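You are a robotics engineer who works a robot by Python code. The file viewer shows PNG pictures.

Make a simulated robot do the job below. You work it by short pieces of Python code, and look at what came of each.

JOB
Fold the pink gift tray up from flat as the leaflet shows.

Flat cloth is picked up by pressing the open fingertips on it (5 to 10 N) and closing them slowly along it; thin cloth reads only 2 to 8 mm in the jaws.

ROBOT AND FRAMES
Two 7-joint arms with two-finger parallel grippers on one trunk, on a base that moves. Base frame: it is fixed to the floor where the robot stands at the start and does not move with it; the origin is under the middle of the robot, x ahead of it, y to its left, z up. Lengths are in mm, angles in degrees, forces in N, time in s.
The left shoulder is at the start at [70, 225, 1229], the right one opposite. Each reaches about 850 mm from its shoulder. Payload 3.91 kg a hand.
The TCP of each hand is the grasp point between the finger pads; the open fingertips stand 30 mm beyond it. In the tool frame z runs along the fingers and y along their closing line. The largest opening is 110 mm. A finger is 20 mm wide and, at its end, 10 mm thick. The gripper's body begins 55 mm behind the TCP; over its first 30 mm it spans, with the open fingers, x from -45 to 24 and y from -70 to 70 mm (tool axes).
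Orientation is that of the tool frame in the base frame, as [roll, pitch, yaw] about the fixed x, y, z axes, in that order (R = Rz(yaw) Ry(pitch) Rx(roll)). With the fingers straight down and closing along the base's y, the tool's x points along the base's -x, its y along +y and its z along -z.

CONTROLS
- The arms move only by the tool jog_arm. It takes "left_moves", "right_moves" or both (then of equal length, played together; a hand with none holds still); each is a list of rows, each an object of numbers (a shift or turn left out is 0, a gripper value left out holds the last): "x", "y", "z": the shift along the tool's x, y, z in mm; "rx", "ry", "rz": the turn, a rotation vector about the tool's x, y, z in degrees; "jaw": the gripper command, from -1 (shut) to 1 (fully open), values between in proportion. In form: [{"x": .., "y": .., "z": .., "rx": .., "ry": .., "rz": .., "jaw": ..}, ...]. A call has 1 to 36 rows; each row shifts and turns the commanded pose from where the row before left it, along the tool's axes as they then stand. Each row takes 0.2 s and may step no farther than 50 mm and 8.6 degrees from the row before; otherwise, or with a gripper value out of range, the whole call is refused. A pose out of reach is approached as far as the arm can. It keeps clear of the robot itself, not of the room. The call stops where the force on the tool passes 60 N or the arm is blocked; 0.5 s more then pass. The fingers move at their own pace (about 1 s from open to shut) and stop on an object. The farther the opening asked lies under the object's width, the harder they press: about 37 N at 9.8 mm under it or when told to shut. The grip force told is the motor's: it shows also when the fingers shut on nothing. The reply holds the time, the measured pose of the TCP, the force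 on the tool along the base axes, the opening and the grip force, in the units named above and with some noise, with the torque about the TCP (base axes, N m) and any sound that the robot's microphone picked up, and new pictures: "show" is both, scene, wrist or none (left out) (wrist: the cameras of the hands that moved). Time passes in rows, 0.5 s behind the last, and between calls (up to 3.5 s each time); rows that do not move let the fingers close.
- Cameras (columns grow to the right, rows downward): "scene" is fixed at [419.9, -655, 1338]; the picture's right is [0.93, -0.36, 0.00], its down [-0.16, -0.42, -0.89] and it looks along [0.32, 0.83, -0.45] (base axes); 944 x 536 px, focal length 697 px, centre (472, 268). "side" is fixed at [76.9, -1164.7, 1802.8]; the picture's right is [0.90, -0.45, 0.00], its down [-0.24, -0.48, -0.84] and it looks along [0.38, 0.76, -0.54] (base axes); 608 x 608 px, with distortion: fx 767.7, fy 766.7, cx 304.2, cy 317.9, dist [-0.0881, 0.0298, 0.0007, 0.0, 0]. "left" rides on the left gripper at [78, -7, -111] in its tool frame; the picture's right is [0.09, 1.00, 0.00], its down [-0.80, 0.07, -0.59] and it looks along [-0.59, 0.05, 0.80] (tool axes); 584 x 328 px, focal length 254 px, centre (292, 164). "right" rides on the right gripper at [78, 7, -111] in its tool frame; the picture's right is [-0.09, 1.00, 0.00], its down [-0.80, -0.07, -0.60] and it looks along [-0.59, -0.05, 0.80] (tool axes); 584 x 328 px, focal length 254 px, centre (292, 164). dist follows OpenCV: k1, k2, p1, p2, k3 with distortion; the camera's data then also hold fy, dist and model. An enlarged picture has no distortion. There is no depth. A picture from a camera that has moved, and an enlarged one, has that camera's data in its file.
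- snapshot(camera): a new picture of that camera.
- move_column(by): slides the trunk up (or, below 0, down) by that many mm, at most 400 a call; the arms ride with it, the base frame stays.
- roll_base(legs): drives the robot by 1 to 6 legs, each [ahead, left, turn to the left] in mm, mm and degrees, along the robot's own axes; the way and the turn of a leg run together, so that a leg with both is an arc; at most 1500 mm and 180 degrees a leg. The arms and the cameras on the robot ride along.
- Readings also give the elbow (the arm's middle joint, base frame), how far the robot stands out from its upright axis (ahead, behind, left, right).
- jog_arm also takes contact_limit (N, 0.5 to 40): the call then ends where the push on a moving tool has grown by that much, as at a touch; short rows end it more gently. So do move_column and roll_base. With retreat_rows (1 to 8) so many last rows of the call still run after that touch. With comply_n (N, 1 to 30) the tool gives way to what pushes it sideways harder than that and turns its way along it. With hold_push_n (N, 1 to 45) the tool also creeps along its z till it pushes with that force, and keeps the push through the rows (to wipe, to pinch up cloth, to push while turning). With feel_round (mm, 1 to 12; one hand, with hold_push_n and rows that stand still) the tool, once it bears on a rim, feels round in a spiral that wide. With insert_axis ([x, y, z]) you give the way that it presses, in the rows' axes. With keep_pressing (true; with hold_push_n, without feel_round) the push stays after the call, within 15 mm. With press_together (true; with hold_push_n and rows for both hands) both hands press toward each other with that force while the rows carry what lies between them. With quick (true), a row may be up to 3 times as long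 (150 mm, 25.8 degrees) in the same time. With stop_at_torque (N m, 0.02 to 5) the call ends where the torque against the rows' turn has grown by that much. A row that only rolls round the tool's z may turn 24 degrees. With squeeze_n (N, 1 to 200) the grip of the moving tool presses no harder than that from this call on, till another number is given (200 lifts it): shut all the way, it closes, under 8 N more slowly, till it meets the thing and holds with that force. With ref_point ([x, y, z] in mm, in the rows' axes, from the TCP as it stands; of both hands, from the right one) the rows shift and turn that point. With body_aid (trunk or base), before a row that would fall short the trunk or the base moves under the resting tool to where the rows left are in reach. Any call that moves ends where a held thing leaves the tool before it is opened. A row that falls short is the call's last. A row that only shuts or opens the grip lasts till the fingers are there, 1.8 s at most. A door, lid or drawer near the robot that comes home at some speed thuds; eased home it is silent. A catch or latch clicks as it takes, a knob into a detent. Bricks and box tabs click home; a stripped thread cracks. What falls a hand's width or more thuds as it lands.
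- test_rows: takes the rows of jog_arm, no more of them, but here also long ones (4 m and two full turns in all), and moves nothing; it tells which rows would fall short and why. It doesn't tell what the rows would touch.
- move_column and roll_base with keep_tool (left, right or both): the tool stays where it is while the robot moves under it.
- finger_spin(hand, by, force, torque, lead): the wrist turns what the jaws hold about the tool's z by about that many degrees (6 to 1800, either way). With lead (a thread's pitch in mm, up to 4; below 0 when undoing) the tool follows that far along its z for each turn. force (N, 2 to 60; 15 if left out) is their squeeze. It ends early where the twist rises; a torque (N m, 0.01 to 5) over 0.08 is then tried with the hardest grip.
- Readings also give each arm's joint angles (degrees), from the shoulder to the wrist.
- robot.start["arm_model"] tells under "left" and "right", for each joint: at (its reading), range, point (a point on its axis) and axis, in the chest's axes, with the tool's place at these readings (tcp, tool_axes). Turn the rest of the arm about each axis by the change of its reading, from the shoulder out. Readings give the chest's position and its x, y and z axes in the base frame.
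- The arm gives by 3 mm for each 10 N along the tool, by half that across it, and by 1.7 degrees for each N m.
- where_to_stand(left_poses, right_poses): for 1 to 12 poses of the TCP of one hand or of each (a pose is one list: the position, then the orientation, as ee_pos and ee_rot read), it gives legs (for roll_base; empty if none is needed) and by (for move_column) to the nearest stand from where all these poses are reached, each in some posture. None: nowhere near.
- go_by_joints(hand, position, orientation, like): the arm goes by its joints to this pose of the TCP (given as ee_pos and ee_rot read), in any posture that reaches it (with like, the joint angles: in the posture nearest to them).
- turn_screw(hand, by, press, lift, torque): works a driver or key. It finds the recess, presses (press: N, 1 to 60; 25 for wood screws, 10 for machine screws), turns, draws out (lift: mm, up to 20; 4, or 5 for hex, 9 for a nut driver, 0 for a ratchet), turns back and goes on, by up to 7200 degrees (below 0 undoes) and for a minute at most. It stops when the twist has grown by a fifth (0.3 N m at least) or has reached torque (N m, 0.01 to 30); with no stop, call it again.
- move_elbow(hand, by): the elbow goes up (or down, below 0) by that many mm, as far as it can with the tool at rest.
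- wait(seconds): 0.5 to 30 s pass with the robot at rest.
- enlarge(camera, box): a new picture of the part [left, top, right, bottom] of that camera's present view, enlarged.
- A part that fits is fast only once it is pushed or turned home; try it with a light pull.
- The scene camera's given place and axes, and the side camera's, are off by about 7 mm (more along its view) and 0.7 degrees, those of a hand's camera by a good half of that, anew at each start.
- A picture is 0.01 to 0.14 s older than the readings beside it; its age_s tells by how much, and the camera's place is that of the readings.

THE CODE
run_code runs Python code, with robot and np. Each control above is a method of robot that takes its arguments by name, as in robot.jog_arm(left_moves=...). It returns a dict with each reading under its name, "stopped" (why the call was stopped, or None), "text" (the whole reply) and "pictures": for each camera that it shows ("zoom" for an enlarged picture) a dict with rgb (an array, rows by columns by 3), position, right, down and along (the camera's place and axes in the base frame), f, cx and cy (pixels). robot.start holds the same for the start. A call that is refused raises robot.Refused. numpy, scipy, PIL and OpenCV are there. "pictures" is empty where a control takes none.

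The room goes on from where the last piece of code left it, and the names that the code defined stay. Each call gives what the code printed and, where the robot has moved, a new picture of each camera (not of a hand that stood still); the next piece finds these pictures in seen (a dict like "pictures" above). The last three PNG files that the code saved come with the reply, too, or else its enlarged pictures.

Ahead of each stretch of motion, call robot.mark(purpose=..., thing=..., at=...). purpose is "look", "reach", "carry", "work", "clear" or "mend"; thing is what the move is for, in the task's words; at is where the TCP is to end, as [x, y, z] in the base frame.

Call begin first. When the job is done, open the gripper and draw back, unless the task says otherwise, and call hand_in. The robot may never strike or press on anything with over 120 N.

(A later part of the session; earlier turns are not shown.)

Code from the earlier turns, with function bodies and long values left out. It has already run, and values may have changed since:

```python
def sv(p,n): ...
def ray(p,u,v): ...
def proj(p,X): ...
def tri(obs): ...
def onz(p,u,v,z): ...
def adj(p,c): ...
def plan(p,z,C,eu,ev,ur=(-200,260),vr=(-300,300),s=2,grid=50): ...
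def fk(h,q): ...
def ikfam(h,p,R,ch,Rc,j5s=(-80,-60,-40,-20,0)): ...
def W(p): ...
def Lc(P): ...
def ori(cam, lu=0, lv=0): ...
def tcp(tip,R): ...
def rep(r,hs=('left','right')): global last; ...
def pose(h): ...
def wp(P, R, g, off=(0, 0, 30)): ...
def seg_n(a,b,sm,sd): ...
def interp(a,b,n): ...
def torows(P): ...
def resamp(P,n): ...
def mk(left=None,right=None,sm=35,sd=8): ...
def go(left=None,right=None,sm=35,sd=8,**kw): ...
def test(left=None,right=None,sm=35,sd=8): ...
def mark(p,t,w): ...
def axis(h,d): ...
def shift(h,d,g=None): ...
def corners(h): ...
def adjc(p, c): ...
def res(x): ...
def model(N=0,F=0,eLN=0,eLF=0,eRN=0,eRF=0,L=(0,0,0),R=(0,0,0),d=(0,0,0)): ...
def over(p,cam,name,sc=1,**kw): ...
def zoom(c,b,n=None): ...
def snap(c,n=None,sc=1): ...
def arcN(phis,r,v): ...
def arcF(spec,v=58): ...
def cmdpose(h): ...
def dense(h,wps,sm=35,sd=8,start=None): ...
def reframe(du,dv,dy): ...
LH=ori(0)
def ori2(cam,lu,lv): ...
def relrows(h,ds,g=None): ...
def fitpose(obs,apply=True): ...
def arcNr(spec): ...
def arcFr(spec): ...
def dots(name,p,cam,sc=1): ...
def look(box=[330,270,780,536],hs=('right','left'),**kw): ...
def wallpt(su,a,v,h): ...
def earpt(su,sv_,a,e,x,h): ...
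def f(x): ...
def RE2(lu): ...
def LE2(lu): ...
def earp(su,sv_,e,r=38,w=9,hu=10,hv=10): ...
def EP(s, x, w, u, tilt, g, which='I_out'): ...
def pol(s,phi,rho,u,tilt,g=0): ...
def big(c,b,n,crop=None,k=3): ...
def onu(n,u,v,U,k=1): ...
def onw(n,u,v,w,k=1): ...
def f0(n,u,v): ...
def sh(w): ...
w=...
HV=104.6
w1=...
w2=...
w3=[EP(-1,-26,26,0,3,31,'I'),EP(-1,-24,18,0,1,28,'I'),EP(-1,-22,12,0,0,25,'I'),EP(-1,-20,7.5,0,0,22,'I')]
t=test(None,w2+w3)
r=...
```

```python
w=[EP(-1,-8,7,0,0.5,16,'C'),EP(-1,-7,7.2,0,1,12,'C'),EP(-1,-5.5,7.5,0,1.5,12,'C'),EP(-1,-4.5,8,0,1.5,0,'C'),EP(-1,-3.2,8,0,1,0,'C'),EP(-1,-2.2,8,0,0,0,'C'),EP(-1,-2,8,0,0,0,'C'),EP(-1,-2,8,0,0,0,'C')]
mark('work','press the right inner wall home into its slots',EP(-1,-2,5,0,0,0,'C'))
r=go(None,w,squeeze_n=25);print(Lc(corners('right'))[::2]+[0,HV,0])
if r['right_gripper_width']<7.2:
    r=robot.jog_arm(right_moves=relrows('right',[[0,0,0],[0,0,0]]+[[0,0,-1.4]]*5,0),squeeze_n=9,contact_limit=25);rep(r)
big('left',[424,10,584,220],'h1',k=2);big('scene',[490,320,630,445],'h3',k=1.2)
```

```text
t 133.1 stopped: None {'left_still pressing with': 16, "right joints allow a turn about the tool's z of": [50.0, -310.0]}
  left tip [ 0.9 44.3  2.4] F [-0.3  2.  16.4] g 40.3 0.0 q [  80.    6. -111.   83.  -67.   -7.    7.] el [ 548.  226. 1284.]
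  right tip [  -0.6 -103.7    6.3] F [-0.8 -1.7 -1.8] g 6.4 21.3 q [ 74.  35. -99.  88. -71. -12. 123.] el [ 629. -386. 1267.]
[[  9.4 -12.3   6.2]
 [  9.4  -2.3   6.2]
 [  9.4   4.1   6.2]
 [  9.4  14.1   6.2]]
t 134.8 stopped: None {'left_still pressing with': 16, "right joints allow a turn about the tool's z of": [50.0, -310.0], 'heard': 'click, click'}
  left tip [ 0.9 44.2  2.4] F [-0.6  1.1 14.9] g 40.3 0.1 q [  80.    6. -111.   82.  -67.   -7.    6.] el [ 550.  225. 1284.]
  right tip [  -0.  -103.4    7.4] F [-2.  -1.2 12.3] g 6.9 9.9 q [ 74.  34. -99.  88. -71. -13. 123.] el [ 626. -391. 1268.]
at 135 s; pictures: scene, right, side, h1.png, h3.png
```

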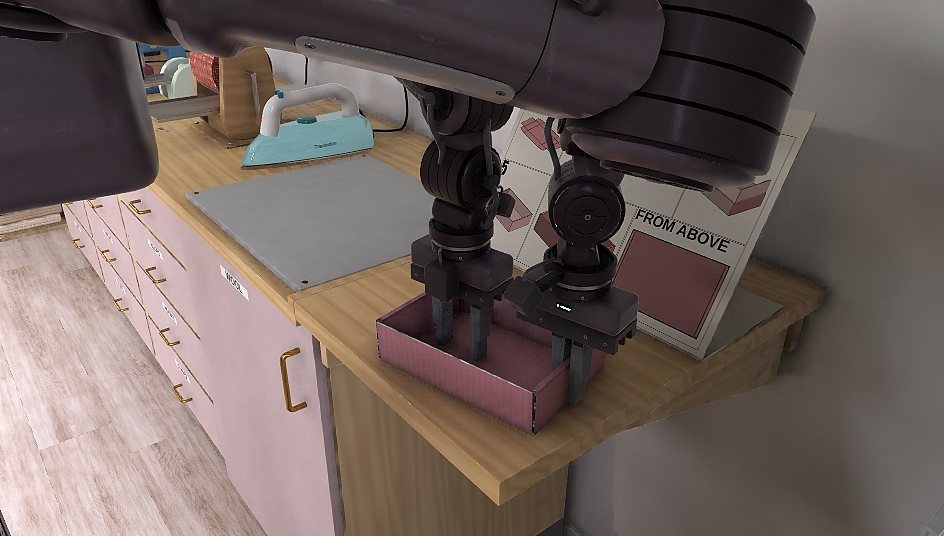

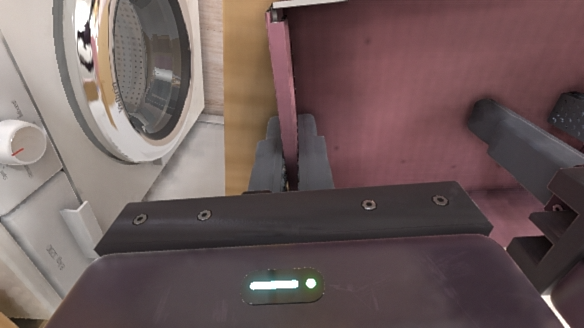

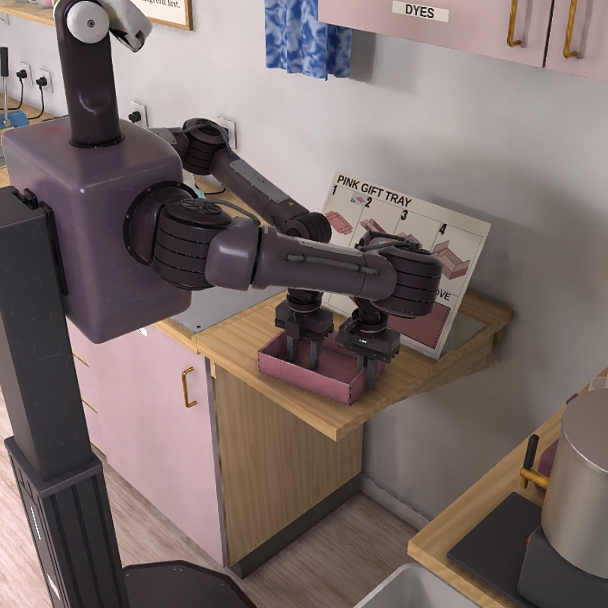

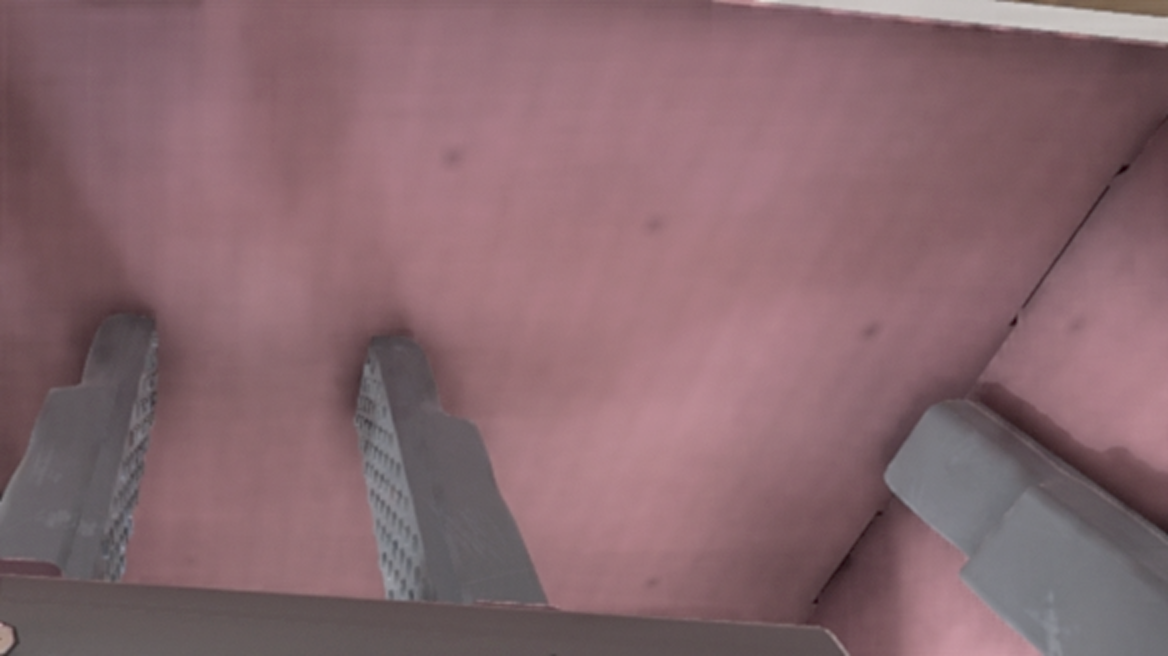

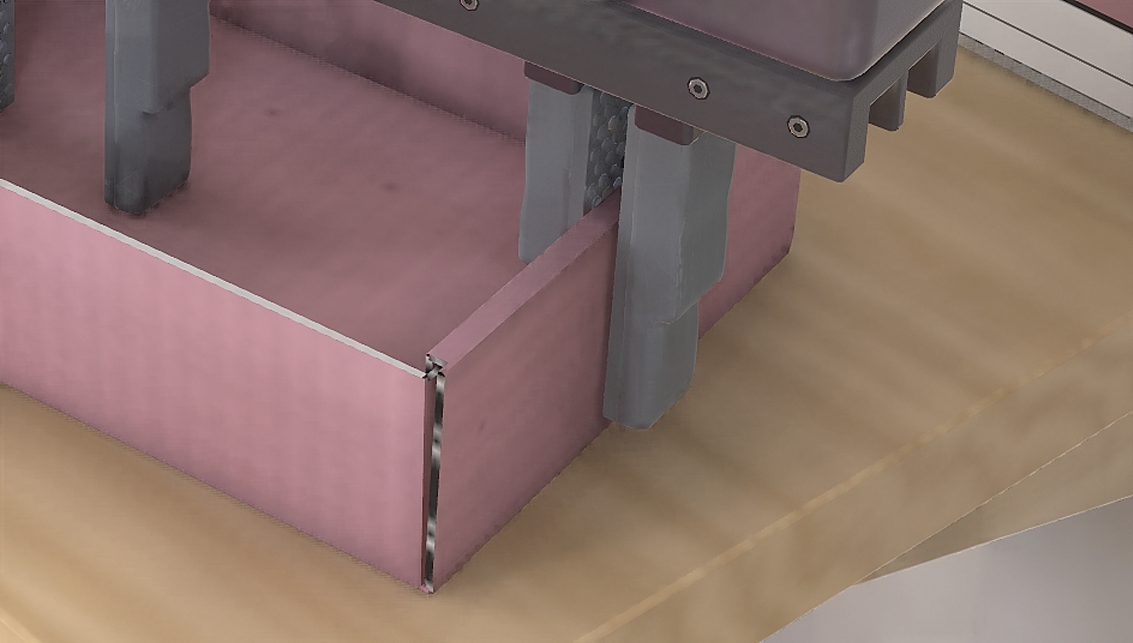

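```python
Lw=[wp([1,44,30],LH,40),wp([0,48,75],LH,70),wp([-30,150,190],LH,110)]
Rw=[EP(-1,-1,30,0,0,50,'C'),EP(-1,3,75,0,0,80,'C'),wp([-20,-190,200],ori(180),110)]
t=test(Lw,Rw)
if 'every row' in t['text']:
    mark('clear','folded pink gift tray',Rw[-1])
    r=robot.jog_arm(right_moves=[{'jaw':40/55-1}],squeeze_n=200);rep(r)
    r=go(Lw,Rw)
    r=robot.wait(seconds=3);rep(r)
    p=zoom('scene',[350,265,640,445],'fin1');over(p,'scene','fin2',N=87,F=87,eLN=90,eRN=90,eRF=90,eLF=90,L=(90,90,90),R=(90,90,90));zoom('side',[245,290,405,420],'fin3')
```

```text
8 every row is in reach
t 137.2 stopped: None {'left_mean force': [-1.72, 1.32, 15.97], 'left_still pressing with': 16, 'right_mean force': [0.02, -0.17, -0.52], "right joints allow a turn about the tool's z of": [50.0, -310.0]}
  left tip [ 1.  44.2  2.4] F [-1.6  1.7 16.2] g 40.3 0.0 q [  80.    6. -111.   83.  -67.   -7.    7.] el [ 551.  222. 1282.]
  right tip [   1.2 -105.1    4.7] F [-0.8 -0.1  0. ] g 40.4 0.1 q [ 74.  35. -99.  88. -71. -12. 122.] el [ 630. -390. 1270.]
t 140.0 stopped: None {"left joints allow a turn about the tool's z of": [210.0, -150.0], "right joints allow a turn about the tool's z of": [50.0, -300.0]}
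  left tip [-30.8 148.9 189. ] F [-0.6 -0.1  0.8] g 110.1 0.0 q [ 114.   27. -111.  125.  -70.   12.   26.] el [ 490.  322. 1445.]
  right tip [ -19.7 -188.1  197.6] F [-0.2  0.2 -0.5] g 110.2 0.1 q [ 117.   47. -122.  104.  -75.   15.  124.] el [ 592. -452. 1432.]
t 143.0 stopped: None {'left_mean force': [0.05, -0.06, 0.0], 'right_mean force': [-0.18, 0.12, -0.06]}
  left tip [-30.5 149.7 188.5] F [ 0.2 -0.3 -0.5] g 110.1 0.1 q [ 114.   27. -111.  125.  -70.   12.   26.] el [ 489.  318. 1446.]
  right tip [ -19.7 -188.1  197.2] F [ 0.7 -0.2  0.3] g 110.2 0.1 q [ 117.   47. -122.  104.  -75.   15.  124.] el [ 592. -452. 1432.]
at 143 s; pictures: scene, right, left, side, fin1.png, fin2.png, fin3.png
```

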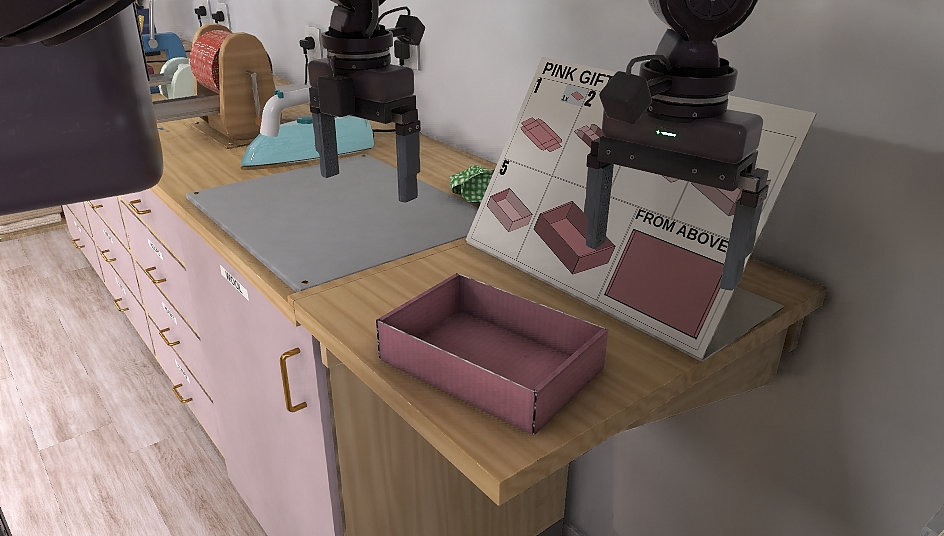

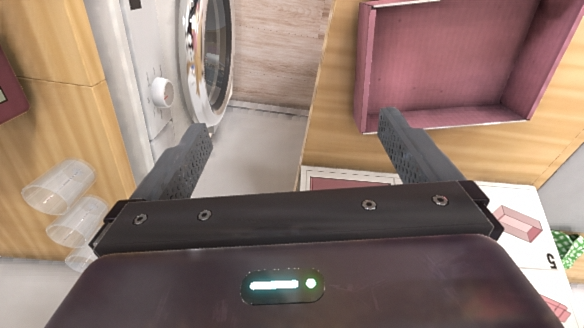

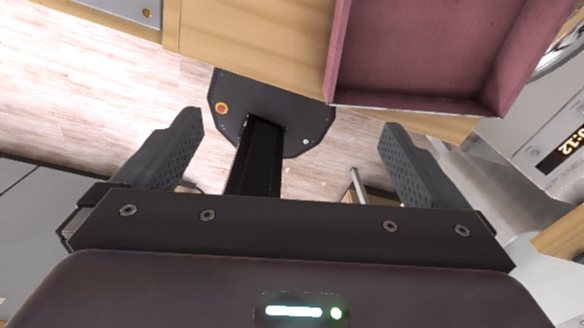

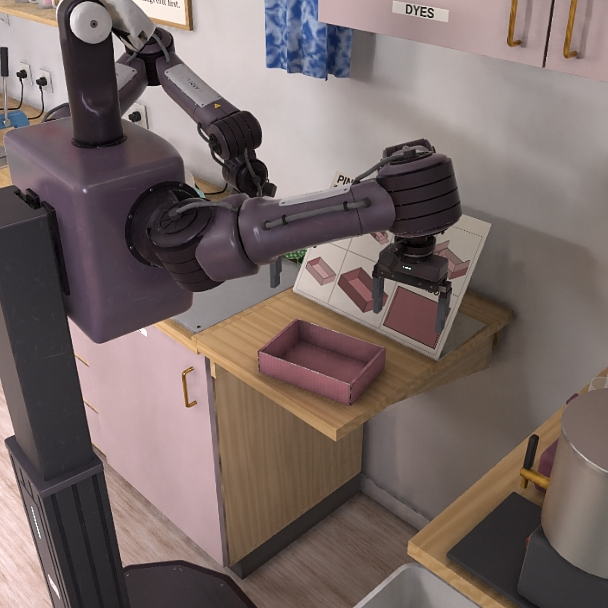

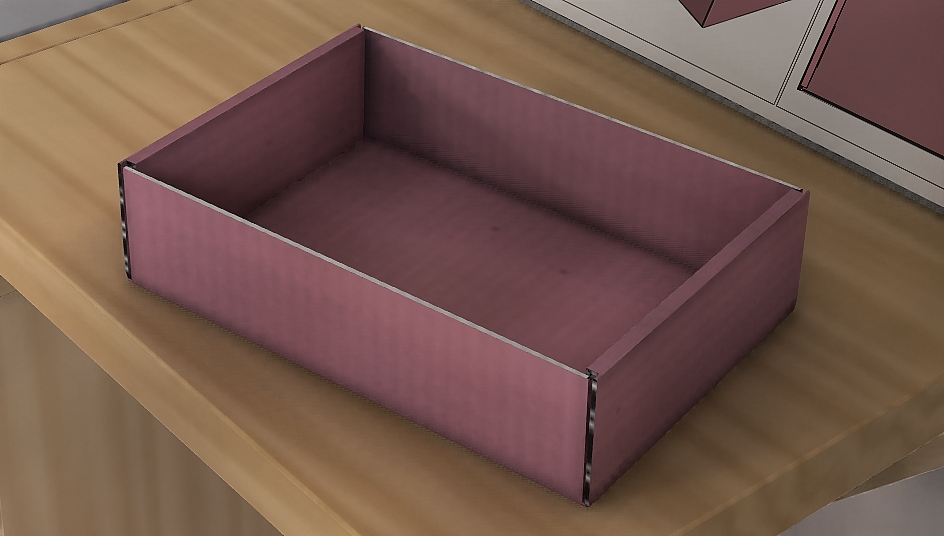

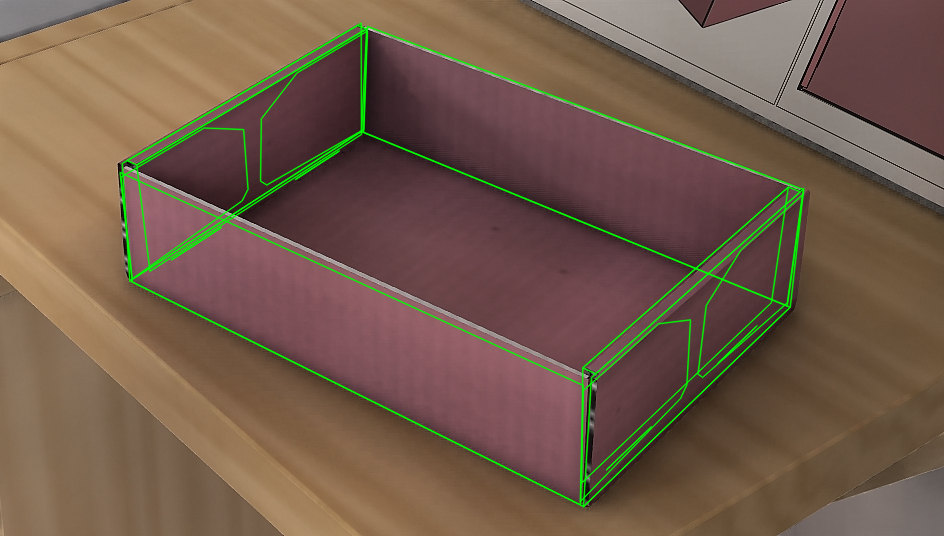

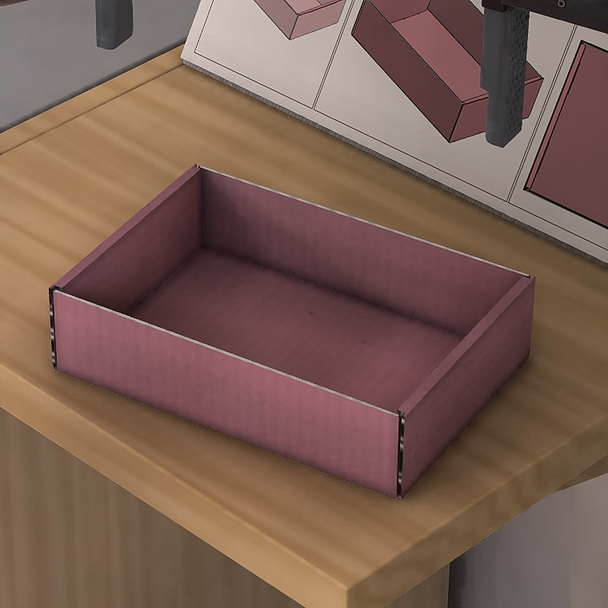

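Request:
hand_in()

```text
Handed in.
```

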